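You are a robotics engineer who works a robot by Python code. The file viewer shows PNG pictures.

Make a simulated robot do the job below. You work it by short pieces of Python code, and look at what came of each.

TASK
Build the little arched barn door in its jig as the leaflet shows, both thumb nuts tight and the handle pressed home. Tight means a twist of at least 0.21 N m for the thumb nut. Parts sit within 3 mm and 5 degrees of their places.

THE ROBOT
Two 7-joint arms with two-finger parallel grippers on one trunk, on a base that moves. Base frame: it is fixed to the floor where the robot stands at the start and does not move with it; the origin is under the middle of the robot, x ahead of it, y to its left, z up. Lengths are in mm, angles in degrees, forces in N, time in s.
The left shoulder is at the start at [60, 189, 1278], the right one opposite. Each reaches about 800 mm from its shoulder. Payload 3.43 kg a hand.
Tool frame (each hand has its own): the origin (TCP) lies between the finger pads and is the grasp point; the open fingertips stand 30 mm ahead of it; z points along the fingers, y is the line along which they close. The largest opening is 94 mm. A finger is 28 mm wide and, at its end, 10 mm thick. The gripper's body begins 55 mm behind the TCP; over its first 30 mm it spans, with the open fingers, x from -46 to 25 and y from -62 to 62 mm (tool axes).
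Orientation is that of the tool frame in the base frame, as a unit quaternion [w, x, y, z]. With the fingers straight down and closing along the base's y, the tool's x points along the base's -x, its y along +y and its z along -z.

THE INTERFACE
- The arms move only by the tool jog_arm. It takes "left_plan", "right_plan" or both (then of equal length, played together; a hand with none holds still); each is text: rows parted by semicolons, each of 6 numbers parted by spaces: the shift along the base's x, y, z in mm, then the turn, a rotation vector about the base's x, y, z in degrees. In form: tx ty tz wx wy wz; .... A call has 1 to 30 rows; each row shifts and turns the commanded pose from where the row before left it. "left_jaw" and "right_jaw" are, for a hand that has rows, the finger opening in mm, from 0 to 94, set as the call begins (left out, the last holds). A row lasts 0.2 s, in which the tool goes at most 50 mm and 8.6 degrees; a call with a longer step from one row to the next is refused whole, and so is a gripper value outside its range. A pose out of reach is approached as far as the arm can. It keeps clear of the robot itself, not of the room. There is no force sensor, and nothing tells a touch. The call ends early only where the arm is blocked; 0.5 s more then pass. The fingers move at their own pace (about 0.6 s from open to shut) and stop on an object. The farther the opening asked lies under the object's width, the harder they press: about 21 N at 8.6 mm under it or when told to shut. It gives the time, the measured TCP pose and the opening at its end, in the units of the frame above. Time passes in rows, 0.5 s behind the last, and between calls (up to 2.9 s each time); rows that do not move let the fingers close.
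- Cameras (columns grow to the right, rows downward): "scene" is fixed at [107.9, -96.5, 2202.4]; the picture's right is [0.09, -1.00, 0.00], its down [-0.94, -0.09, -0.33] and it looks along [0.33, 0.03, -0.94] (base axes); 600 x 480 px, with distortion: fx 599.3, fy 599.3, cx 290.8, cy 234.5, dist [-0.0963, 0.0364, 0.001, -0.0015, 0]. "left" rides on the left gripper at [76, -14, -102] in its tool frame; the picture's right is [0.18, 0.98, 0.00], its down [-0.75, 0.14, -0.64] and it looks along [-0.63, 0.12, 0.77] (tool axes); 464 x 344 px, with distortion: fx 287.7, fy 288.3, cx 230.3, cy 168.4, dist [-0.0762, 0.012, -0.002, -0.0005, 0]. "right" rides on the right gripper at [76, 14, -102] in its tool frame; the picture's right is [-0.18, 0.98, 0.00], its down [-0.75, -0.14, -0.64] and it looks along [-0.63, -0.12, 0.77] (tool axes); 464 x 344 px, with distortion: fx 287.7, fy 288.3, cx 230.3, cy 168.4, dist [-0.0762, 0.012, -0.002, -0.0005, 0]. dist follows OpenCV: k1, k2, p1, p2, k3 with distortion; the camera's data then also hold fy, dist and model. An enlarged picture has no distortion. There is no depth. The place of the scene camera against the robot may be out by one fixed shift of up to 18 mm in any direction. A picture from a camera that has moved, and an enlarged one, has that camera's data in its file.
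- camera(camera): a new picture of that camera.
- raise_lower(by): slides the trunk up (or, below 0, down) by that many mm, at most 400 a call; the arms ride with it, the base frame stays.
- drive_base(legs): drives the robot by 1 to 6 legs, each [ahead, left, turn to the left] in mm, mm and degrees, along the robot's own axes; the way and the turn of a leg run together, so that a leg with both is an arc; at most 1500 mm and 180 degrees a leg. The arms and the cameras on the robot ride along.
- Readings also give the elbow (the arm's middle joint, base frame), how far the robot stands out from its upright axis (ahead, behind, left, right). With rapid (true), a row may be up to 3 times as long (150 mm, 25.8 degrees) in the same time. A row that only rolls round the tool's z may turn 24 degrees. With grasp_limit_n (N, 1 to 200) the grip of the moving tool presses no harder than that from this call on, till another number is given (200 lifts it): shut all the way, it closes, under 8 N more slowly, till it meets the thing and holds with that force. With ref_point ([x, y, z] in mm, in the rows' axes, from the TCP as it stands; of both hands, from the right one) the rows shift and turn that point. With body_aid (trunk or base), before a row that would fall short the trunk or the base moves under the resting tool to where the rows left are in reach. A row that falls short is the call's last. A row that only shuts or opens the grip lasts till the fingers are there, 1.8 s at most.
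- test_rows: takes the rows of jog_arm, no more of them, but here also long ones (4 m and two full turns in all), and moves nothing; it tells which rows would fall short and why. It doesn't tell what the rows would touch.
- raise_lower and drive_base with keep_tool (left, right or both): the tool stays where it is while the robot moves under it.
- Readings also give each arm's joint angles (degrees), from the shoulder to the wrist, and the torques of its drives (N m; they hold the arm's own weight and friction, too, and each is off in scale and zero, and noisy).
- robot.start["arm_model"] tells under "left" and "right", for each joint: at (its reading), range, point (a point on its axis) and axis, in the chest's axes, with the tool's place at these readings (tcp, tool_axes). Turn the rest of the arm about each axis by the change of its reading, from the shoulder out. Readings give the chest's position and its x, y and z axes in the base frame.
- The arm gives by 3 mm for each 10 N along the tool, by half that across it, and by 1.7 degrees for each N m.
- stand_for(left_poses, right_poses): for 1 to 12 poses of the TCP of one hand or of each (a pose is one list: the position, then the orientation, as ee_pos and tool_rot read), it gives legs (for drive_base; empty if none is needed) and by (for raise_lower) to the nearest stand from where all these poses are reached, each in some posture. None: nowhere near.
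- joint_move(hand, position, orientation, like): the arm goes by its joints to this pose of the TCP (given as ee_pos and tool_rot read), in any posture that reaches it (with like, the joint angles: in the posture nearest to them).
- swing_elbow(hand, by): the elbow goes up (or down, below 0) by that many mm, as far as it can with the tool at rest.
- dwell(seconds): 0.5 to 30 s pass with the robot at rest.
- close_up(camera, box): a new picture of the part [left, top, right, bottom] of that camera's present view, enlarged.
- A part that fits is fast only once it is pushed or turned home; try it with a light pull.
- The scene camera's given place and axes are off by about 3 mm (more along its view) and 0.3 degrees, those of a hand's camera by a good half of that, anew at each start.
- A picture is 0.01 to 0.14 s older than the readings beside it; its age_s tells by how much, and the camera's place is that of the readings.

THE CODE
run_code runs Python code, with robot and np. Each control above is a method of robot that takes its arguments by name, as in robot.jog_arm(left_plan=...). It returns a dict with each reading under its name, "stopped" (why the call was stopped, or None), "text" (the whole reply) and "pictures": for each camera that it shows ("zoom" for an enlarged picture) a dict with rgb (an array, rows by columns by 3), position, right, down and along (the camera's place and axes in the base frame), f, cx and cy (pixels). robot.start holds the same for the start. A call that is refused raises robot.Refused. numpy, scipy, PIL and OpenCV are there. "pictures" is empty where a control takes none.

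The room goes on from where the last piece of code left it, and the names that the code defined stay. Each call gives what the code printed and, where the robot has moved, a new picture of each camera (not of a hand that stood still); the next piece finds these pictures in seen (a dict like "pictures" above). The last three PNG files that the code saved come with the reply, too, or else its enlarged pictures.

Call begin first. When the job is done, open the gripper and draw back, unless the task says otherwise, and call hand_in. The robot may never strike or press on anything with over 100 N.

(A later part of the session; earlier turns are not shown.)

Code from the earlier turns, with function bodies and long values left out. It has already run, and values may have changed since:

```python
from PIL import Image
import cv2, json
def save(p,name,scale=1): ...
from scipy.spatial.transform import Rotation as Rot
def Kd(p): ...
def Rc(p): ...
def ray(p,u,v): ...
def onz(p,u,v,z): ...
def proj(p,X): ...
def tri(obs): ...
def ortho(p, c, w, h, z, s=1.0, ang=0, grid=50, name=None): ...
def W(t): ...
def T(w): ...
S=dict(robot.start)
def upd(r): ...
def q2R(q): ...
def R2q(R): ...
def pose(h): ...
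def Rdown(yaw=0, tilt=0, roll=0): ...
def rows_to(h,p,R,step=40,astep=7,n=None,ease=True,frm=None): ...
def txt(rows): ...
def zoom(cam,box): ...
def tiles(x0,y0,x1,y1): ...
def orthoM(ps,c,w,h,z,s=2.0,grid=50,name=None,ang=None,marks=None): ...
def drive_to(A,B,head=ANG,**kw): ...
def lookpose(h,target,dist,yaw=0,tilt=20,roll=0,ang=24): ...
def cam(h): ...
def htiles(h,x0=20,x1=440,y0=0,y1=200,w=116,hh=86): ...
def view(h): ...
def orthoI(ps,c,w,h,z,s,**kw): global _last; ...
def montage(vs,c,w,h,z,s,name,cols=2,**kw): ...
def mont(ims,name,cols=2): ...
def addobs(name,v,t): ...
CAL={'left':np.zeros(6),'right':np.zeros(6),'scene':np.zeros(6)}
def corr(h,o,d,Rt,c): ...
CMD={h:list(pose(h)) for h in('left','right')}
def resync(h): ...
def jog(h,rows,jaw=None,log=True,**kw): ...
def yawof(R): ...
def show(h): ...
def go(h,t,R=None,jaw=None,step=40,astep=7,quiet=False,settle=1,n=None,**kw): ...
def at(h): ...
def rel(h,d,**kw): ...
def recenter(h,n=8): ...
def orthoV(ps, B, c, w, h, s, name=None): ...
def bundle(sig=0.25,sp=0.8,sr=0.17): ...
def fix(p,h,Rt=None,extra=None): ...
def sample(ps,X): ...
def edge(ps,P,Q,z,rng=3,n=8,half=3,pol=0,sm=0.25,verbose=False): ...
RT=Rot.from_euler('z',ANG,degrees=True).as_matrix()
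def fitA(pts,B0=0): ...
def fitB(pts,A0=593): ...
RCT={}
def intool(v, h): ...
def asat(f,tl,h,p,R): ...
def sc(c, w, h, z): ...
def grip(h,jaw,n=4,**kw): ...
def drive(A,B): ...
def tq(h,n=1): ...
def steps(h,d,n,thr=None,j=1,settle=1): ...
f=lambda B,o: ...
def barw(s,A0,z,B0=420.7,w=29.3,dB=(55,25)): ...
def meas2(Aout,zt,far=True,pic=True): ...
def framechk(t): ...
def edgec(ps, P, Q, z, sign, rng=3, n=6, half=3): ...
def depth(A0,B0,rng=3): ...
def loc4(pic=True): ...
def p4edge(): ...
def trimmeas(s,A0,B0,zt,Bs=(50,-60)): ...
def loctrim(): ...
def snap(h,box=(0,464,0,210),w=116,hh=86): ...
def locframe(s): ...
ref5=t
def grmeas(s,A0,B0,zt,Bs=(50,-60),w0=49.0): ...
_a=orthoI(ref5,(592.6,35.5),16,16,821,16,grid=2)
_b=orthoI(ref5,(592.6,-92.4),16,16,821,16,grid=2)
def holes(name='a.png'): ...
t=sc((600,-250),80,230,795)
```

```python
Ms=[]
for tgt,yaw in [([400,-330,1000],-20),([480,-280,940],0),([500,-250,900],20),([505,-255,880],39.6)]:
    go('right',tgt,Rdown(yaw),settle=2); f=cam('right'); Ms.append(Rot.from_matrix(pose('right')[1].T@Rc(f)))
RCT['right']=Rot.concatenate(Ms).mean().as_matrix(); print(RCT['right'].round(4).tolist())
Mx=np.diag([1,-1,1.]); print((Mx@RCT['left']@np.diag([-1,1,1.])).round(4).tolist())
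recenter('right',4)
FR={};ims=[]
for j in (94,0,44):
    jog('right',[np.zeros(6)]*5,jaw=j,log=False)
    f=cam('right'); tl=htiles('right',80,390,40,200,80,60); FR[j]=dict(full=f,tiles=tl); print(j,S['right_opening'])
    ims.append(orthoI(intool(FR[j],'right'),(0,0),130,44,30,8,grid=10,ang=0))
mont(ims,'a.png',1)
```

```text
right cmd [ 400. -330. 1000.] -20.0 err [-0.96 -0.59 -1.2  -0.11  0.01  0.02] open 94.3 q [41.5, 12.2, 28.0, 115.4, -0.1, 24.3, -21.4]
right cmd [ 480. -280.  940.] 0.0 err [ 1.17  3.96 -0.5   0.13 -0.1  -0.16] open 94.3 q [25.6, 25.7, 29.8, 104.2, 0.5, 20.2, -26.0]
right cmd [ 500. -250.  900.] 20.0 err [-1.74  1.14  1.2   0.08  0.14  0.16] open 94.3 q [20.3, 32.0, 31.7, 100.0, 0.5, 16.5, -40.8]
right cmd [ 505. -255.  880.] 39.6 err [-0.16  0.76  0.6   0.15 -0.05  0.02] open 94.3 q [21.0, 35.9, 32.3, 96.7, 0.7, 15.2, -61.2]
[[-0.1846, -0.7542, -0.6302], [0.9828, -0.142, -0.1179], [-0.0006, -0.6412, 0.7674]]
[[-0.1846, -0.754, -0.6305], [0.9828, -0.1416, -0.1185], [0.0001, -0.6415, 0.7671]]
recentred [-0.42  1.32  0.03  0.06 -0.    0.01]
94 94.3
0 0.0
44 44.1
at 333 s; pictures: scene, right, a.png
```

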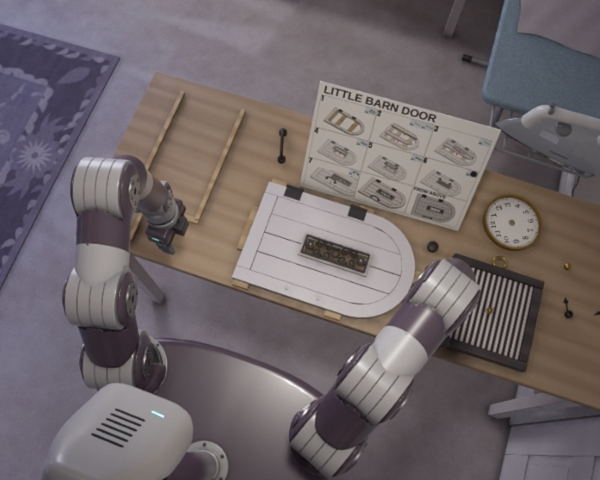

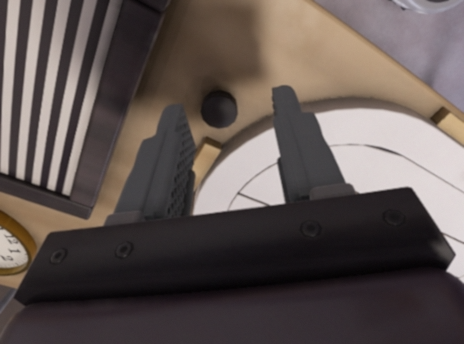

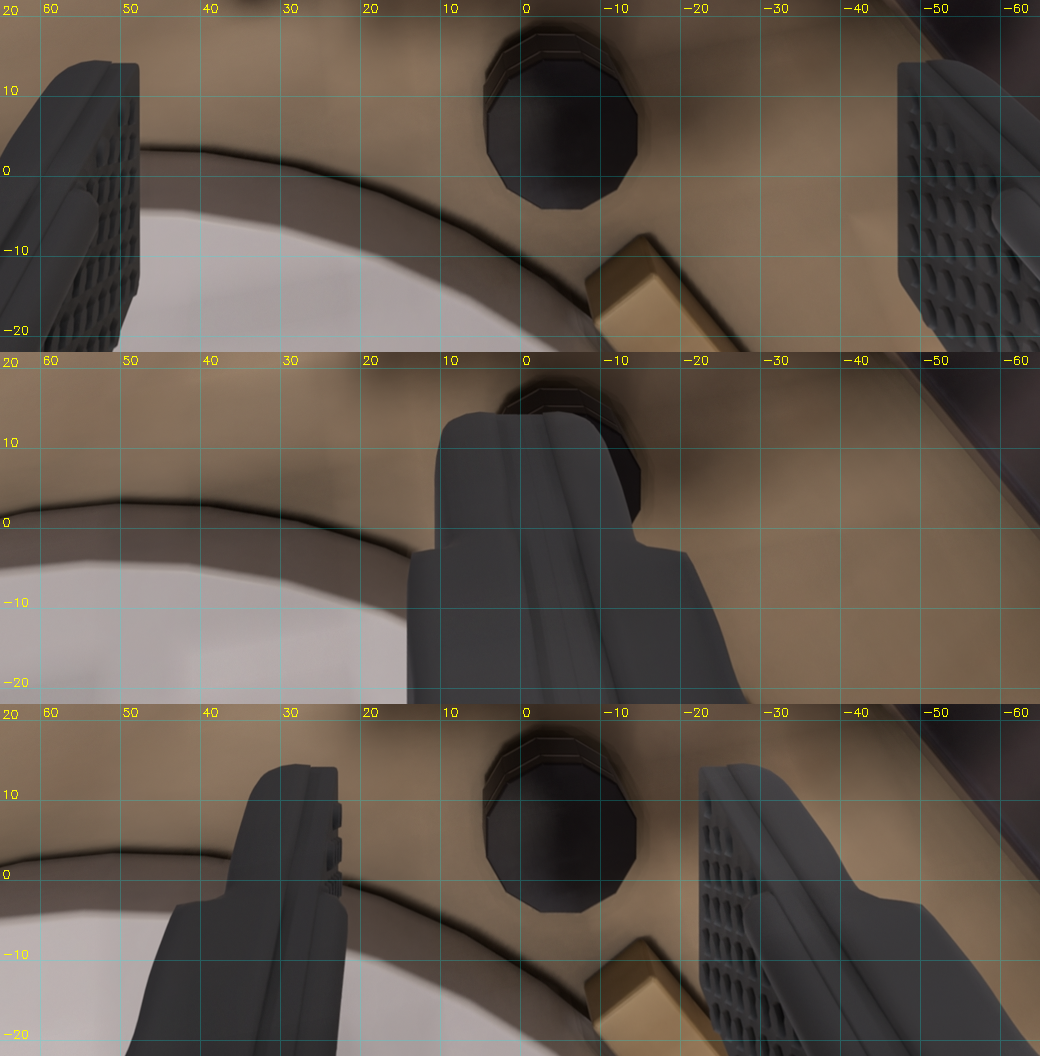

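```python
CAL['right']=np.array([-0.5,-0.2,0,0,0,0.])
def toolview(h,z,w=70,hh=70,s=10,c=(0,0),box=(130,330,20,200),gain=1,grid=5,marks=None):
    f=cam(h); tl=htiles(h,*box,80,60); ps=intool(dict(full=f,tiles=tl),h)
    if gain!=1:
        for p in ps: p['rgb']=(255*(p['rgb']/255.)**(1/gain)).astype(np.uint8)
    return orthoI(ps,c,w,hh,z,s,grid=grid,ang=0,marks=marks),ps
def poly12(c=(0,0),r=26.9/2,a0=0):
    a=np.radians(a0+15+30*np.arange(13)); R=r/np.cos(np.radians(15)); return np.c_[c[0]+R*np.cos(a),c[1]+R*np.sin(a)]
go('right',[532.3,-248.3,880],Rdown(39.6),jaw=44)
go('right',[532.3,-248.3,835],step=10,settle=2)
im,ps=toolview('right',835-790.5,gain=1.7,marks=[poly12()],s=13)
Image.fromarray(im).save('a.png')
```

```text
right cmd [ 532.3 -248.3  880. ] 39.6 err [-2.69 -2.   -0.5   0.46  0.1   0.02] open 44.1 q [19.0, 39.1, 30.0, 92.0, 1.0, 19.0, -59.5]
right cmd [ 532.3 -248.3  835. ] 39.6 err [-1.81 -1.78  0.    0.36  0.05  0.02] open 44.1 q [18.9, 46.4, 31.3, 87.2, 1.3, 15.2, -59.8]
at 335 s; pictures: scene, right, a.png
```

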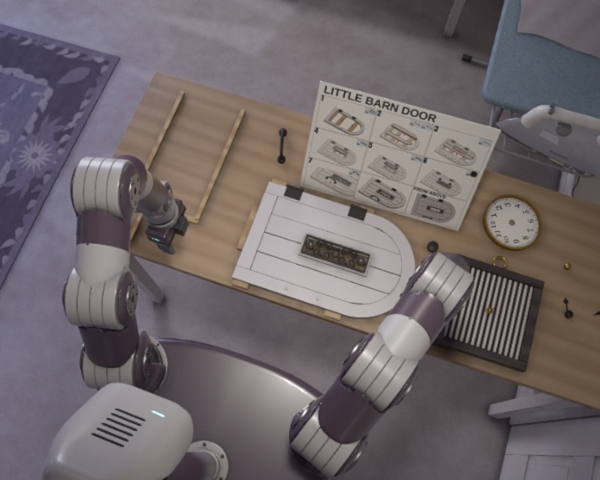

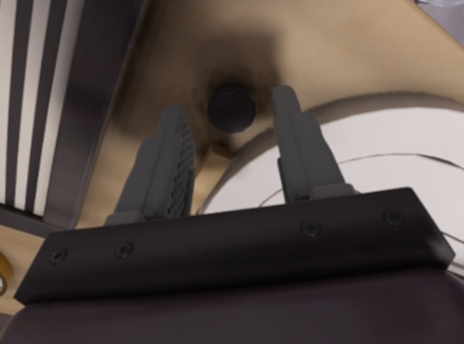

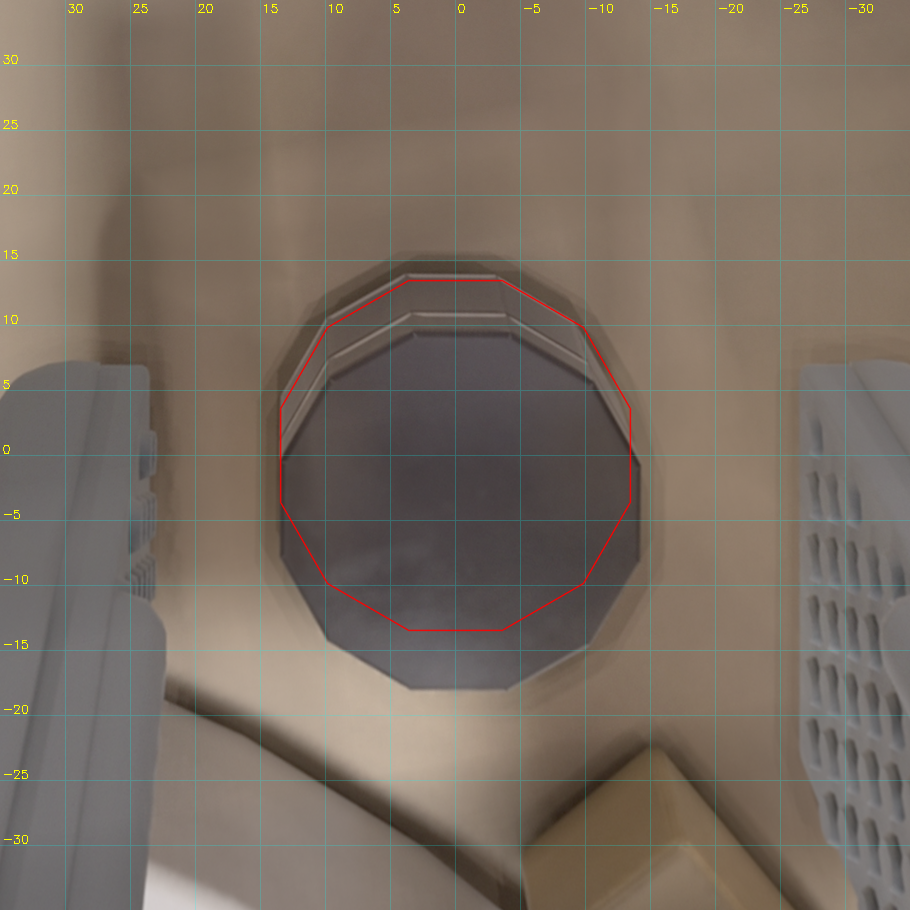

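```python
def tmove(h,dx,dy,dz=0,**kw):
    d=T(CMD[h][1]@np.array([dx,dy,0.])); d[2]=dz; return rel(h,d,**kw)
tmove('right',-2.1,0,-20,step=4,settle=2,jaw=40)
def nutfit(ps,z0,verbose=True):
    # far three... use the flats facing -x and +-y, dark nut on lighter ground
    out={}
    g=lambda P,Q,pol:edge([rotp(p) for p in ps],P,Q,z0,rng=4,n=4,half=0.6,pol=pol)
    xm=np.median(g((-13.45,-2),(-13.45,2),-1)[:,0]); 
    yp=np.median(g((xm+11.5,13.45),(xm+15.5,13.45),1)[:,1]); ym=np.median(g((xm+11.5,-13.45),(xm+15.5,-13.45),-1)[:,1])
    k=26.9/(yp-ym); D=(z0+102)*k; cx=75.5+(xm-75.5)*k+13.45; cy=13.8+((yp+ym)/2-13.8)*k
    if verbose: print('nut top at tool z %.1f, centre x %.2f y %.2f'%(D-102,cx,cy))
    return cx,cy,D-102
def rotp(p):
    q=dict(p)
    for k in('position','right','down','along'): q[k]=RT@np.array(p[k])
    return q
im,ps=toolview('right',20.5,gain=1.7,marks=[poly12()],s=10); cx,cy,cz=nutfit(ps,20.5)
Image.fromarray(im).save('a.png')
```

```text
right cmd [ 533.92 -246.96  815.  ] 39.6 err [ 0.17 -1.41  0.8  -0.1  -0.05  0.02] open 40.2 q [18.4, 49.7, 31.5, 84.6, -0.3, 14.0, -57.8]
nut top at tool z 21.2, centre x 2.04 y 1.76
at 337 s; pictures: scene, right, a.png
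```

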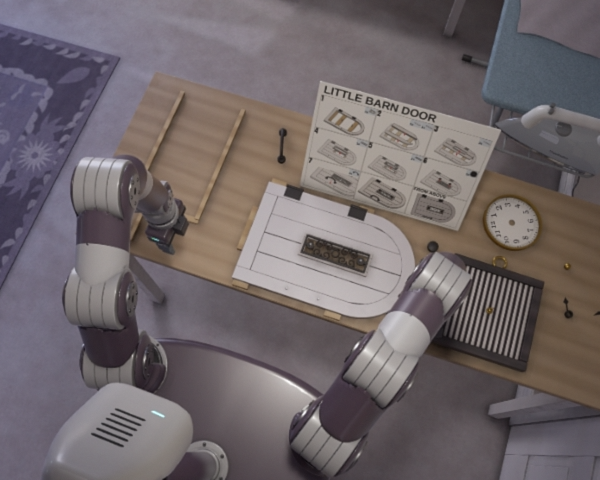

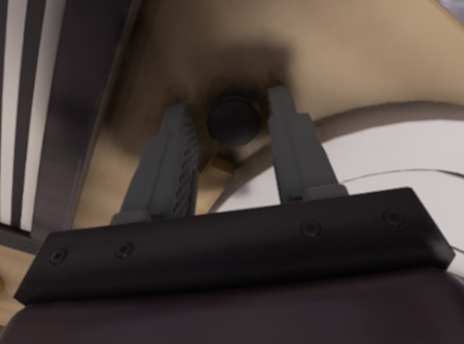

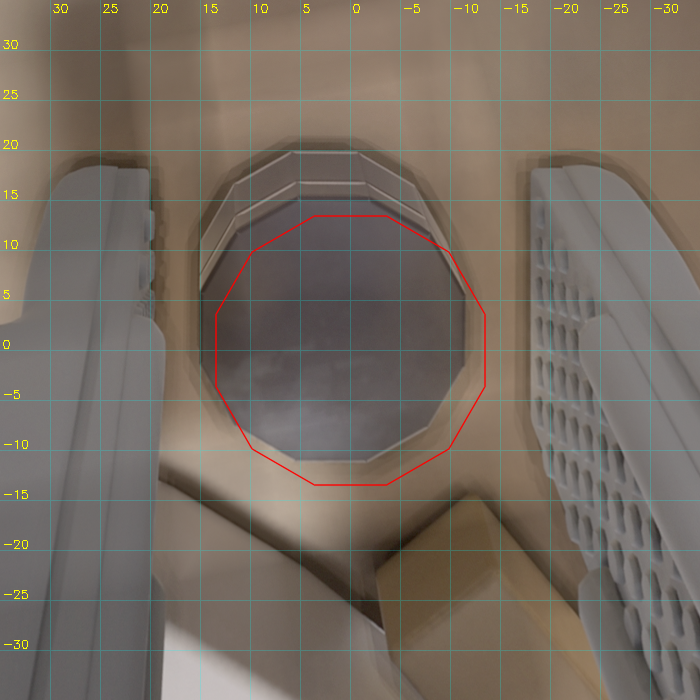

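```python
for i in range(4):
    tmove('right',cx*0.9,cy*0.9,-(cz-20)*0.9,settle=2)
    im,ps=toolview('right',20,gain=1.7,marks=[poly12()],s=8,w=60,hh=60); cx,cy,cz=nutfit(ps,20)
    if abs(cx)<0.35 and abs(cy)<0.7: break
grip('right',0,7,grasp_limit_n=20)
im2,ps=toolview('right',20,gain=1.7,marks=[poly12()],s=8,w=60,hh=60)
rel('right',[0,0,15],step=5); rel('right',[0,0,60],step=15)
im3,ps=toolview('right',20,gain=1.7,marks=[poly12()],s=8,w=60,hh=60)
mont([im,im2,im3],'a.png',3)
```

```text
right cmd [ 531.49 -246.91  813.93] 39.6 err [-1.51 -0.72 -0.03 -0.1  -0.05  0.02] open 40.2 q [18.6, 49.6, 31.8, 85.0, -0.3, 13.4, -57.9]
nut top at tool z 20.2, centre x -0.84 y -0.28
right cmd [ 532.24 -246.62  813.73] 39.6 err [-0.82 -1.38  1.27 -0.1  -0.05  0.02] open 40.2 q [18.4, 49.7, 31.8, 84.9, -0.3, 13.4, -57.7]
nut top at tool z 20.5, centre x -0.01 y -0.48
right cmd [ 532.24 -246.62  813.73] 39.6 err [-0.89 -2.32  1.17 -0.1  -0.05  0.02] open 27.1 q [18.4, 49.7, 31.7, 84.8, -0.3, 13.6, -57.6]
right cmd [ 532.24 -246.62  828.73] 39.6 err [-0.3   0.29  0.07 -0.1  -0.05  0.02] open 27.1 q [18.2, 47.1, 31.6, 86.7, -0.3, 14.5, -57.5]
right cmd [ 532.24 -246.62  888.73] 39.6 err [-0.72 -0.94  1.67 -0.1  -0.05  0.02] open 27.1 q [18.3, 37.5, 30.0, 92.7, -0.2, 19.6, -57.7]
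at 343 s; pictures: scene, right, a.png
```

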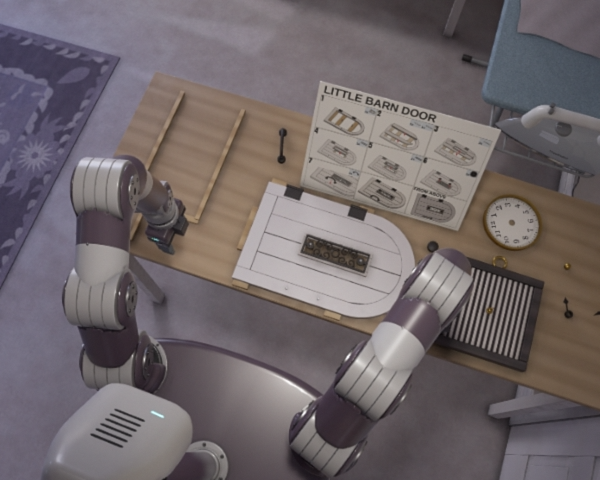

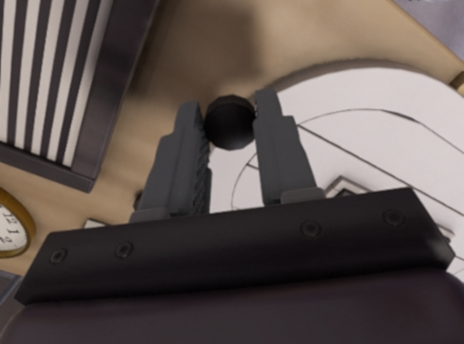

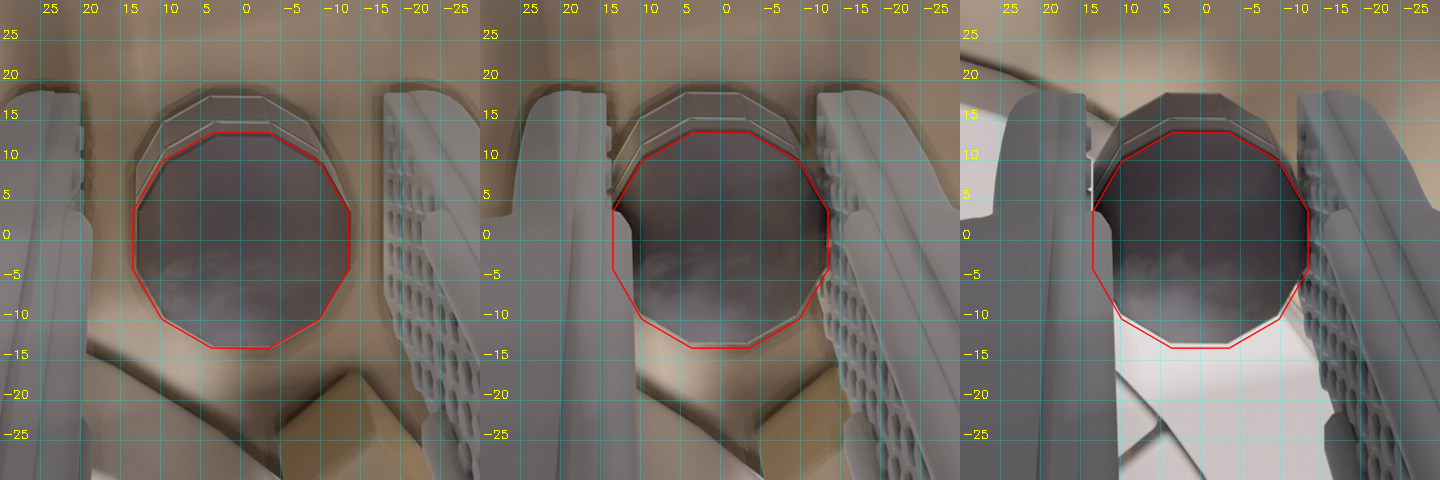

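```python
ST={1:np.array([592.7,35.6]),2:np.array([592.7,-92.3])}
t,R=lookpose('left',[*ST[2],820],320,-50,-46,ang=30); print(t)
rows=rows_to('left',W(t),R,frm=CMD['left'])
print(robot.test_rows(left_plan=txt(rows))['text'])
go('right',[*ST[2],900],Rdown(100),step=20)
go('right',[*ST[2],890],Rdown(150),settle=2)
go('left',[t[0],t[1],t[2]+40],R)
go('left',t,R,step=15)
```

```text
[463.77  38.51 880.92]
left hand would fall short: row 9 (row 9: joint 3, 7 at its end (1 is at the shoulder); short by 22.0 mm and 5.0 degrees; another posture of the arm reaches the last pose; with body_aid the robot looks for a place from which the rows are in reach)
right cmd [592.7 -92.3 900. ] 100.0 err [-1.8  -0.96  1.2   0.41  0.   -0.04] open 27.1 q [-4.5, 41.7, 25.8, 84.9, 0.9, 27.5, -96.3]
right cmd [592.7 -92.3 890. ] 150.0 err [-1.33  0.49  1.9  -0.23  0.03  0.06] open 27.1 q [-4.7, 43.0, 26.2, 83.8, -0.3, 27.0, -145.1]
left cmd [463.77  38.5  920.92] -50.0 err [-0.21  0.4  -1.62 -0.21  0.28 -0.01] open 59.7 q [-26.3, -10.5, 91.8, 87.0, 149.9, 35.7, -171.7]
left cmd [463.77  38.51 880.92] -50.0 err [ 1.27 -0.17  6.58 -0.34  0.71 -0.02] open 59.7 q [-25.9, -3.4, 95.0, 79.6, 150.7, 38.0, -173.0]
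at 351 s; pictures: scene, right, left
```

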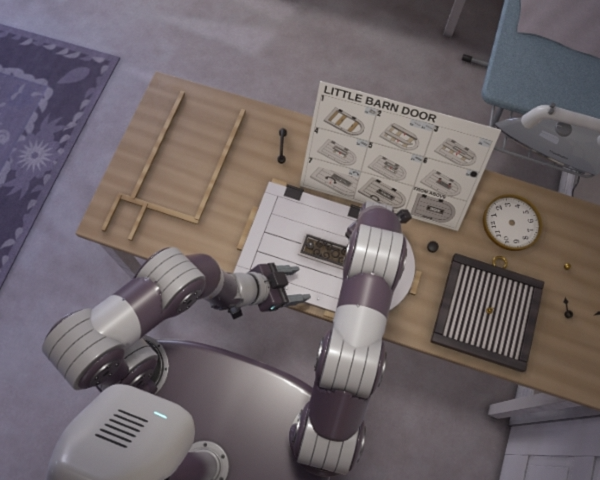

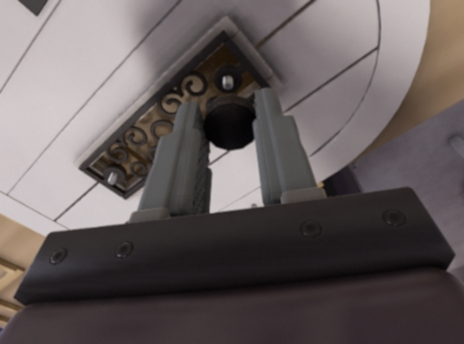

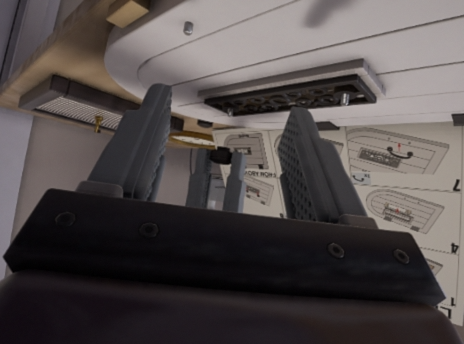

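```python
recenter('left',1)
def side(h,P,w=60,hh=50,s=12,gain=1.5,zc=None,lines=True):
    f=cam(h); pc=asat(f,[f],h,*CMD[h])[0]; Pw=W(P)
    d=Pw-pc['position']; d[2]=0; d/=np.linalg.norm(d); rt=np.array([d[1],-d[0],0])
    cs=[Pw+a*rt*w/2+b*np.array([0,0,hh/2]) for a in(-1,1) for b in(-1,1)]
    uv=proj(pc,cs); x0,y0=uv.min(0)-4; x1,y1=uv.max(0)+4
    cx,cy=(x0+x1)/2,(y0+y1)/2; ww=max(78,x1-x0,(y1-y0)*464/344); hb=ww*344/464
    z=asat(f,[zoom(h,[max(0,cx-ww/2),max(0,cy-hb/2),min(464,cx+ww/2),min(344,cy+hb/2)])],h,*CMD[h])[0]
    Wd,H=int(w*s),int(hh*s); jj,ii=np.meshgrid(np.arange(Wd),np.arange(H))
    X=Pw+((jj-Wd/2)/s)[...,None]*rt+((H/2-ii)/s)[...,None]*np.array([0,0,1.])
    uv=proj(z,X).reshape(H,Wd,2).astype(np.float32)
    im=cv2.remap((255*(z['rgb']/255.)**(1/gain)).astype(np.uint8),uv[...,0],uv[...,1],cv2.INTER_CUBIC)
    for u in np.arange(-w//10*5,w/2,5):
        j=int(round(u*s+Wd/2)); cv2.line(im,(j,0),(j,8),(0,255,255),1); cv2.putText(im,'%g'%u,(j+2,20),0,0.35,(255,255,0),1)
    for zz in np.arange(np.ceil((P[2]-hh/2)/5)*5,P[2]+hh/2,5):
        i=int(round(H/2-(zz-P[2])*s)); cv2.line(im,(0,i),(8,i),(0,255,255),1); cv2.putText(im,'%g'%zz,(10,i+4),0,0.35,(255,255,0),1)
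    side.rt=T(rt); return im
im0,ps=toolview('right',890+1-821,w=60,hh=50,s=12,gain=1.3,box=(170,290,30,140))
go('right',[*ST[2],864],step=5,settle=2)
im1=side('left',[*ST[2],825]); print(side.rt)
mont([im0,im1],'a.png',2)
s=snap('right')
_=orthoM(s,(593,-70),160,150,811.8,s=6,grid=10,name='b.png')
```

```text
recentred [ 1.27 -0.17  6.58 -0.34  0.71 -0.02]
right cmd [592.7 -92.3 864. ] 150.0 err [-3.66 -0.08  2.   -0.23  0.03 -0.09] open 27.1 q [-4.8, 46.8, 23.6, 84.5, -0.3, 25.2, -144.9]
[-0.71 -0.71  0.  ]
at 353 s; pictures: scene, right, a.png, b.png
```

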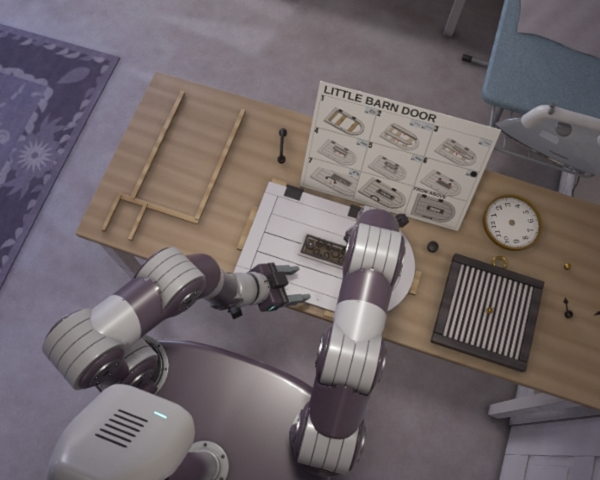

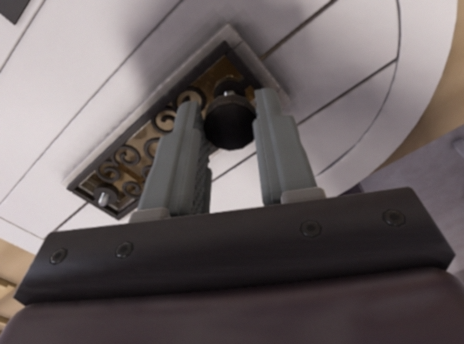

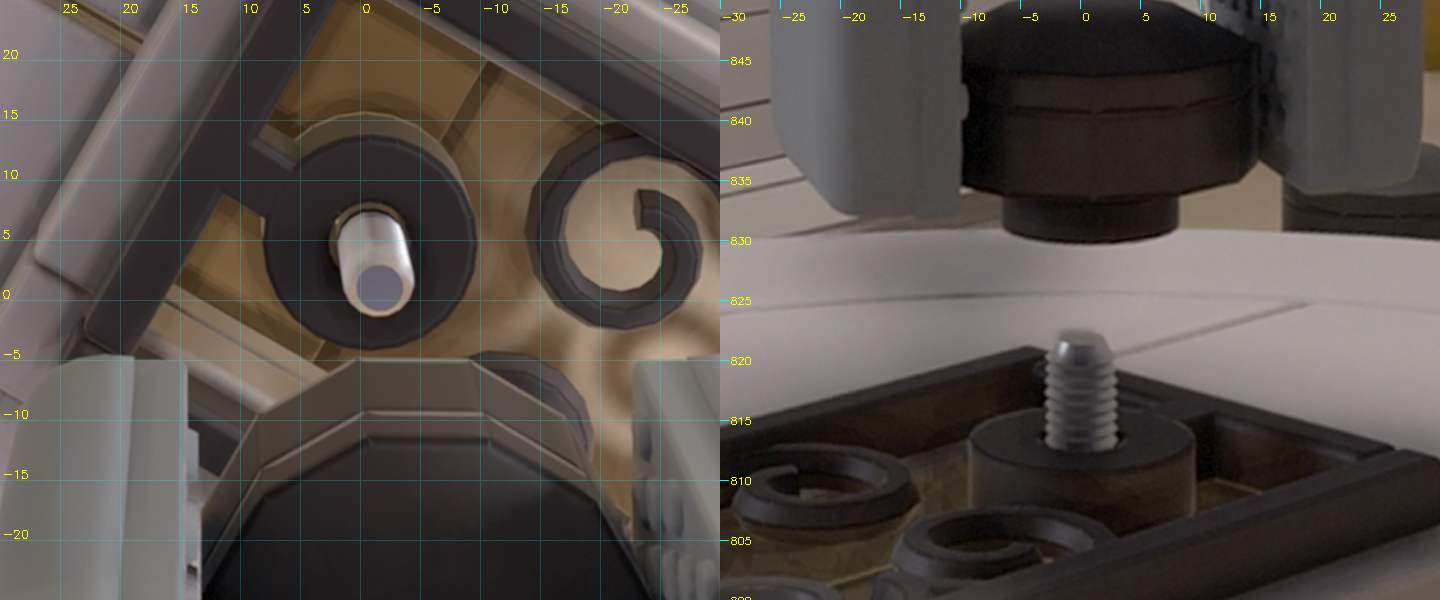

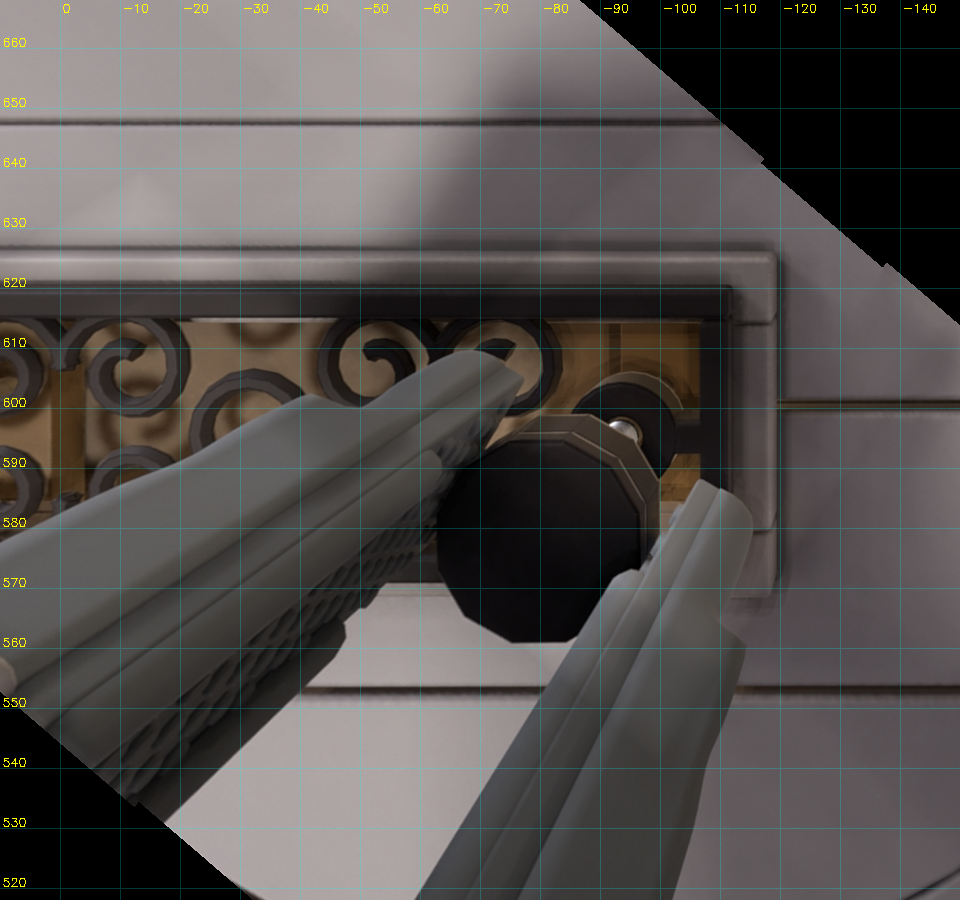

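```python
def circ(c,r): a=np.linspace(0,2*np.pi,60); return np.c_[c[0]+r*np.cos(a),c[1]+r*np.sin(a)]
def both(k,ztool,name='a.png'):
    im0,ps=toolview('right',ztool,w=50,hh=50,s=12,gain=1.5,box=(180,280,40,130),marks=[circ((0,0),9.3),circ((0,0),3)])
    im1=side('left',[*ST[k],825]); mont([im0,im1],name,2); return ps
rel('right',[1.3,0,-6.5],step=2,settle=2)
ps=both(2,857.5+3.1-811.8)
```

```text
right cmd [594.  -92.3 857.5] 150.0 err [-2.66 -0.64  2.3  -0.21  0.15 -0.09] open 27.1 q [-4.6, 48.0, 23.7, 83.5, -0.3, 24.8, -145.1]
at 354 s; pictures: scene, right, a.png
```

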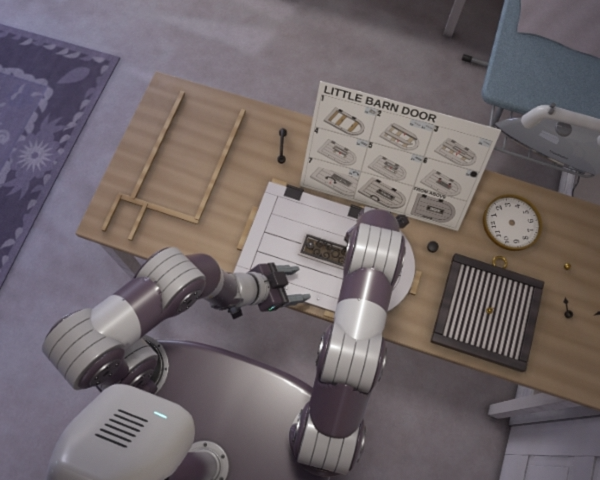

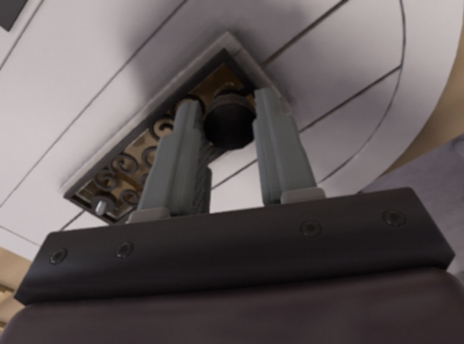

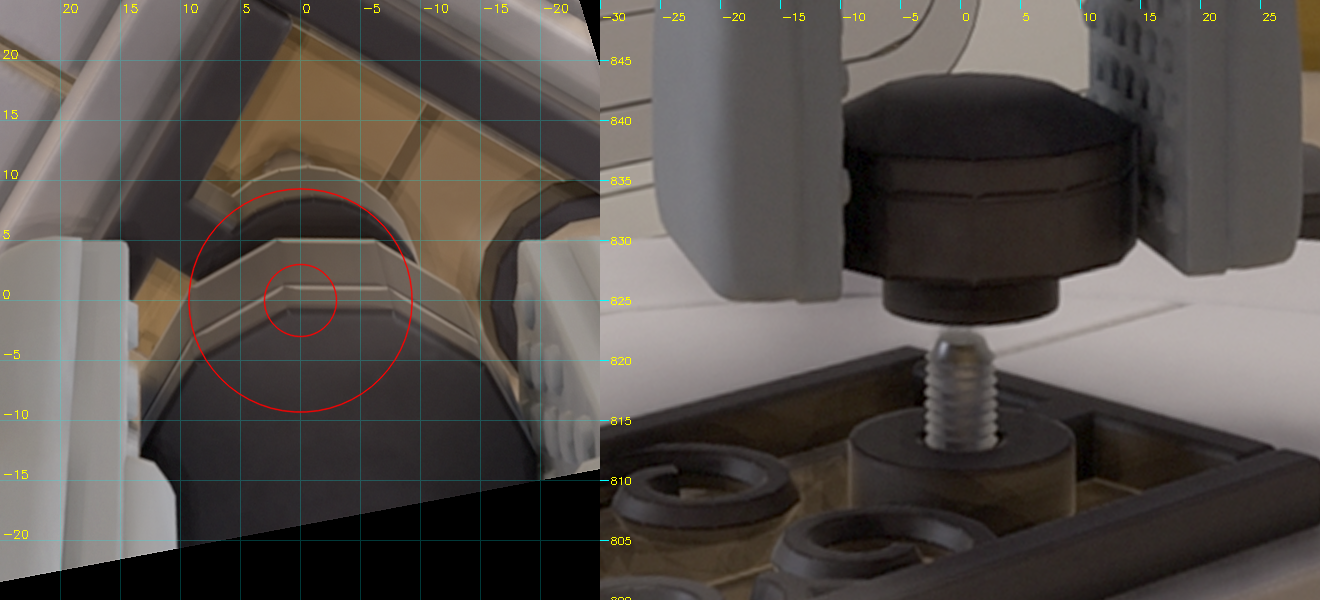

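```python
rel('right',[-0.3,1.6,-0.5],settle=2)
ps=both(2,857+2.8-811.8)
```

```text
right cmd [593.7 -90.7 857. ] 150.0 err [-1.19 -0.31  0.6  -0.21  0.15 -0.09] open 27.1 q [-4.8, 48.4, 23.7, 83.3, -0.3, 24.7, -144.8]
at 355 s; pictures: scene, a.png
```

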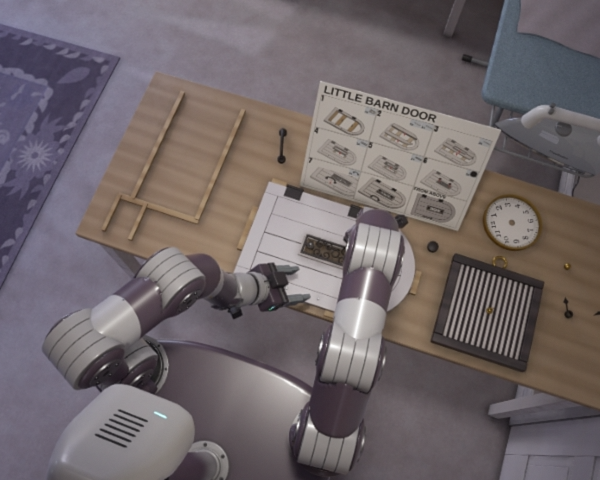

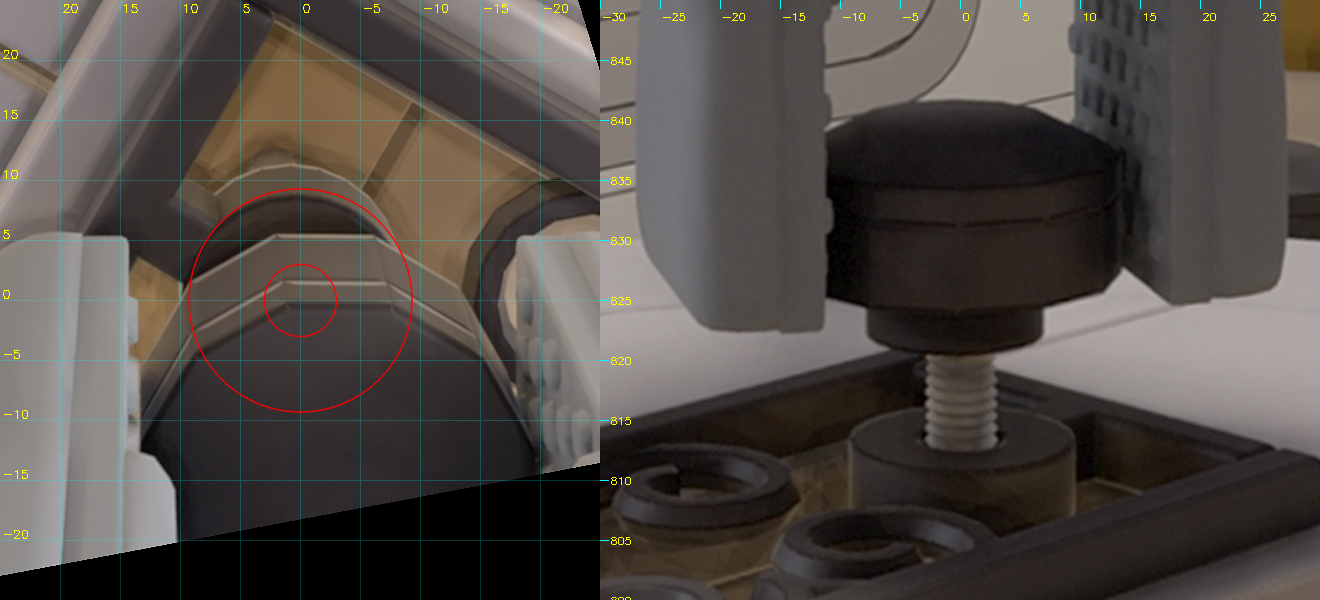

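```python
rel('right',[-0.3,-0.4,0],settle=1)
steps('right',[0,0,-0.8],8,thr=1.5)
ps=both(2,at('right')[2]+1.5-811.8)
```

```text
right cmd [593.4 -91.1 857. ] 150.0 err [-0.79  0.12  0.6  -0.21  0.15 -0.09] open 27.1 q [-4.8, 48.4, 23.7, 83.3, -0.3, 24.7, -144.8]
   start [593.4 -91.1 857. ] [  0.36 -13.41 -10.89  -2.67  -0.09  -0.12  -0.1 ]
   [593.4 -91.1 856.2] err [-2.13 -1.14  1.6 ] dT [-0.16 -0.28 -0.08  0.02  0.01  0.08  0.01]
   [593.4 -91.1 855.4] err [-1.74  0.19  1.8 ] dT [ 0.03 -0.04  0.04 -0.04  0.01  0.    0.01]
   [593.4 -91.1 854.6] err [-1.74  0.19  2.6 ] dT [-0.12 -0.16 -0.09 -0.05  0.02  0.02  0.  ]
   [593.4 -91.1 853.8] err [-1.74  0.19  3.4 ] dT [-0.09 -0.03 -0.06  0.    0.01  0.03  0.  ]
   [593.4 -91.1 853. ] err [-0.31 -2.24  2.9 ] dT [-0.03 -0.49  0.11  0.41 -0.01 -0.06  0.  ]
   [593.4 -91.1 852.2] err [-0.65 -0.88  1.  ] dT [-0.07 -0.34  0.05  0.09  0.06  0.01 -0.02]
   [593.4 -91.1 851.4] err [-0.43 -1.34  1.3 ] dT [-0.22 -0.01  0.22  0.36  0.12  0.11 -0.02]
   [593.4 -91.1 850.6] err [-0.94 -0.95  1.5 ] dT [-0.53  0.61  0.1  -0.13  0.08  0.14  0.03]
at 360 s; pictures: scene, right, a.png
```

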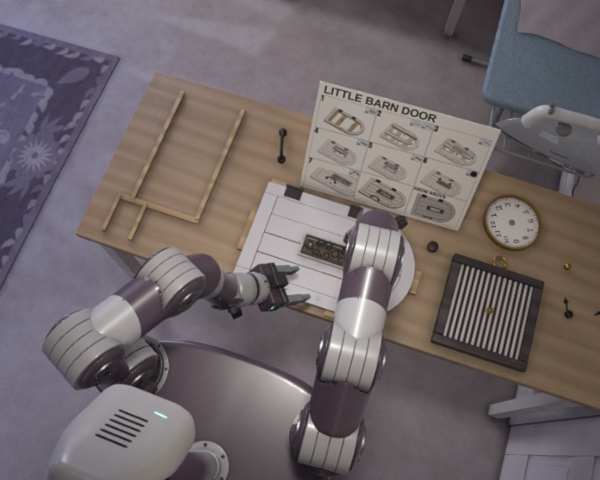

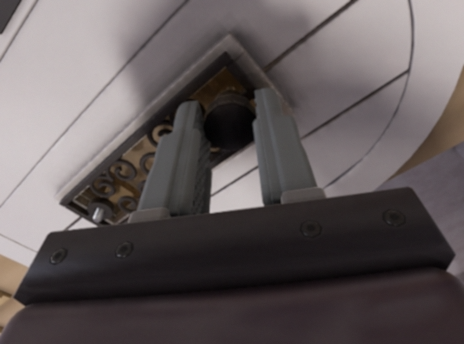

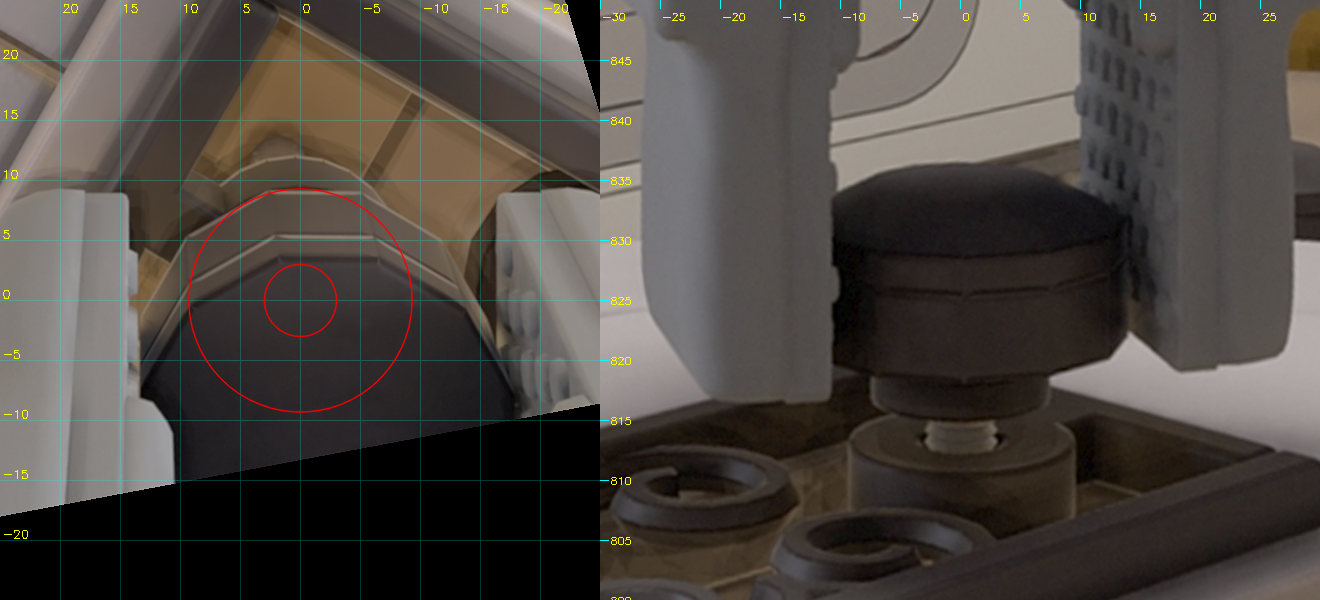

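```python
steps('right',[0,0,-0.6],5,thr=1.3)
Image.fromarray(side('left',[*ST[2],822],w=50,hh=34,s=18)).save('a.png')
```

```text
start [593.4 -91.1 850.6] [ -0.17 -12.8  -10.79  -2.8   -0.01   0.02  -0.07]
   [593.4 -91.1 850. ] err [-0.84 -0.93  2.1 ] dT [-0.09 -0.33  0.24  0.25  0.05 -0.11 -0.04]
   [593.4 -91.1 849.4] err [-0.84 -0.93  2.7 ] dT [-0.22  0.07  0.1  -0.16  0.15 -0.45 -0.07]
   [593.4 -91.1 848.8] err [-0.84 -0.93  3.3 ] dT [-0.22 -0.01  0.1  -0.22  0.11 -0.59 -0.03]
   [593.4 -91.1 848.2] err [-0.84 -0.93  3.9 ] dT [ 0.51  0.46  0.48 -0.12  0.   -1.1  -0.08]
   [593.4 -91.1 847.6] err [-0.84 -0.93  4.5 ] dT [ 0.28  0.77  0.39 -0.44 -0.09 -0.9  -0.03]
at 362 s; pictures: scene, a.png
```

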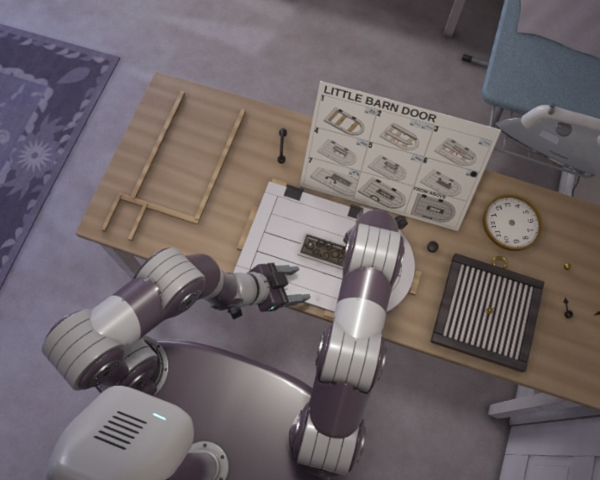

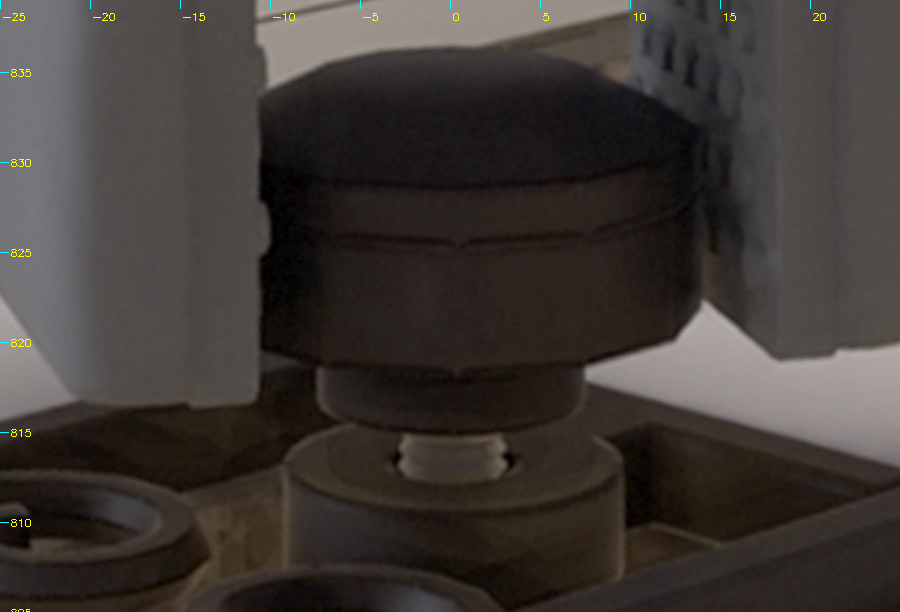

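```python
def turn(h,deg,dz=0,per=10,settle=0,**kw):
    n=int(np.ceil(abs(deg)/per)); row=np.array([0,0,dz/n,0,0,deg/n])
    return jog(h,[row]*n+[np.zeros(6)]*settle,log=False,**kw)
def yaw7(h): return S[h+'_joint angles'][6]
rel('right',[0,0,0.8],jaw=0,grasp_limit_n=8)
ims=[]
for i in range(10):
    r=turn('right',-30,-0.1)
    print('q7 %.1f'%yaw7('right'),'err',S['right_err'],'tq',S['right_joint torques'],S['right_opening'])
    if i in(2,5,9): ims.append(side('left',[*ST[2],822],w=50,hh=34,s=10))
    if r.get('short') or abs(S['right_joint torques'][6]+0.05)>0.25: break
mont(ims,'a.png',3)
```

```text
right cmd [593.4 -91.1 848.4] 150.0 err [-0.75 -0.9   3.7  -0.18  0.37 -0.09] open 27.4 q [-4.7, 49.5, 23.7, 82.5, -0.2, 24.7, -145.0]
q7 -115.4 err [-0.77 -0.8   3.6  -0.11  0.04  0.36] tq [-0.11, -11.36, -9.2, -1.64, 0.08, -0.14, -0.1] 27.6
q7 -85.5 err [-0.58 -0.76  3.5   0.09 -0.07  0.04] tq [-0.16, -10.9, -8.9, -1.61, 0.15, 0.05, -0.11] 27.6
q7 -56.2 err [-0.97 -2.09  3.7   0.32 -0.05  0.16] tq [-0.35, -10.78, -8.87, -1.44, 0.03, 0.25, -0.12] 27.6
q7 -24.5 err [-0.89 -1.97  3.6  -0.19 -0.45  0.18] tq [-1.13, -11.22, -8.09, -0.58, 0.27, 0.08, -0.15] 27.6
q7 5.4 err [-0.82 -2.26  3.5  -0.17 -0.48  0.3 ] tq [-0.81, -11.48, -8.98, -1.08, 0.29, 0.43, -0.05] 27.6
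q7 35.1 err [-0.8  -1.53  4.29 -0.03 -0.23 -0.05] tq [-0.15, -12.11, -9.22, -1.29, 0.14, 0.29, -0.12] 27.6
q7 65.5 err [-0.87 -1.65  4.29 -0.26 -0.02 -0.05] tq [-0.6, -12.2, -10.63, -2.96, 0.13, -0.43, -0.11] 27.6
q7 95.6 err [-1.06 -1.7   4.29 -0.43  0.19  0.04] tq [-0.38, -12.29, -9.67, -2.04, 0.18, -0.06, -0.12] 27.6
q7 125.4 err [-1.16 -2.14  3.39 -0.23  0.11  0.01] tq [-0.15, -12.75, -9.43, -1.07, -0.04, 0.41, -0.11] 27.6
q7 155.5 err [-1.31 -1.97  3.39 -0.15  0.06 -0.16] tq [-0.3, -12.08, -9.16, -1.56, 0.02, 0.17, -0.12] 27.6
at 372 s; pictures: scene, right, a.png
```

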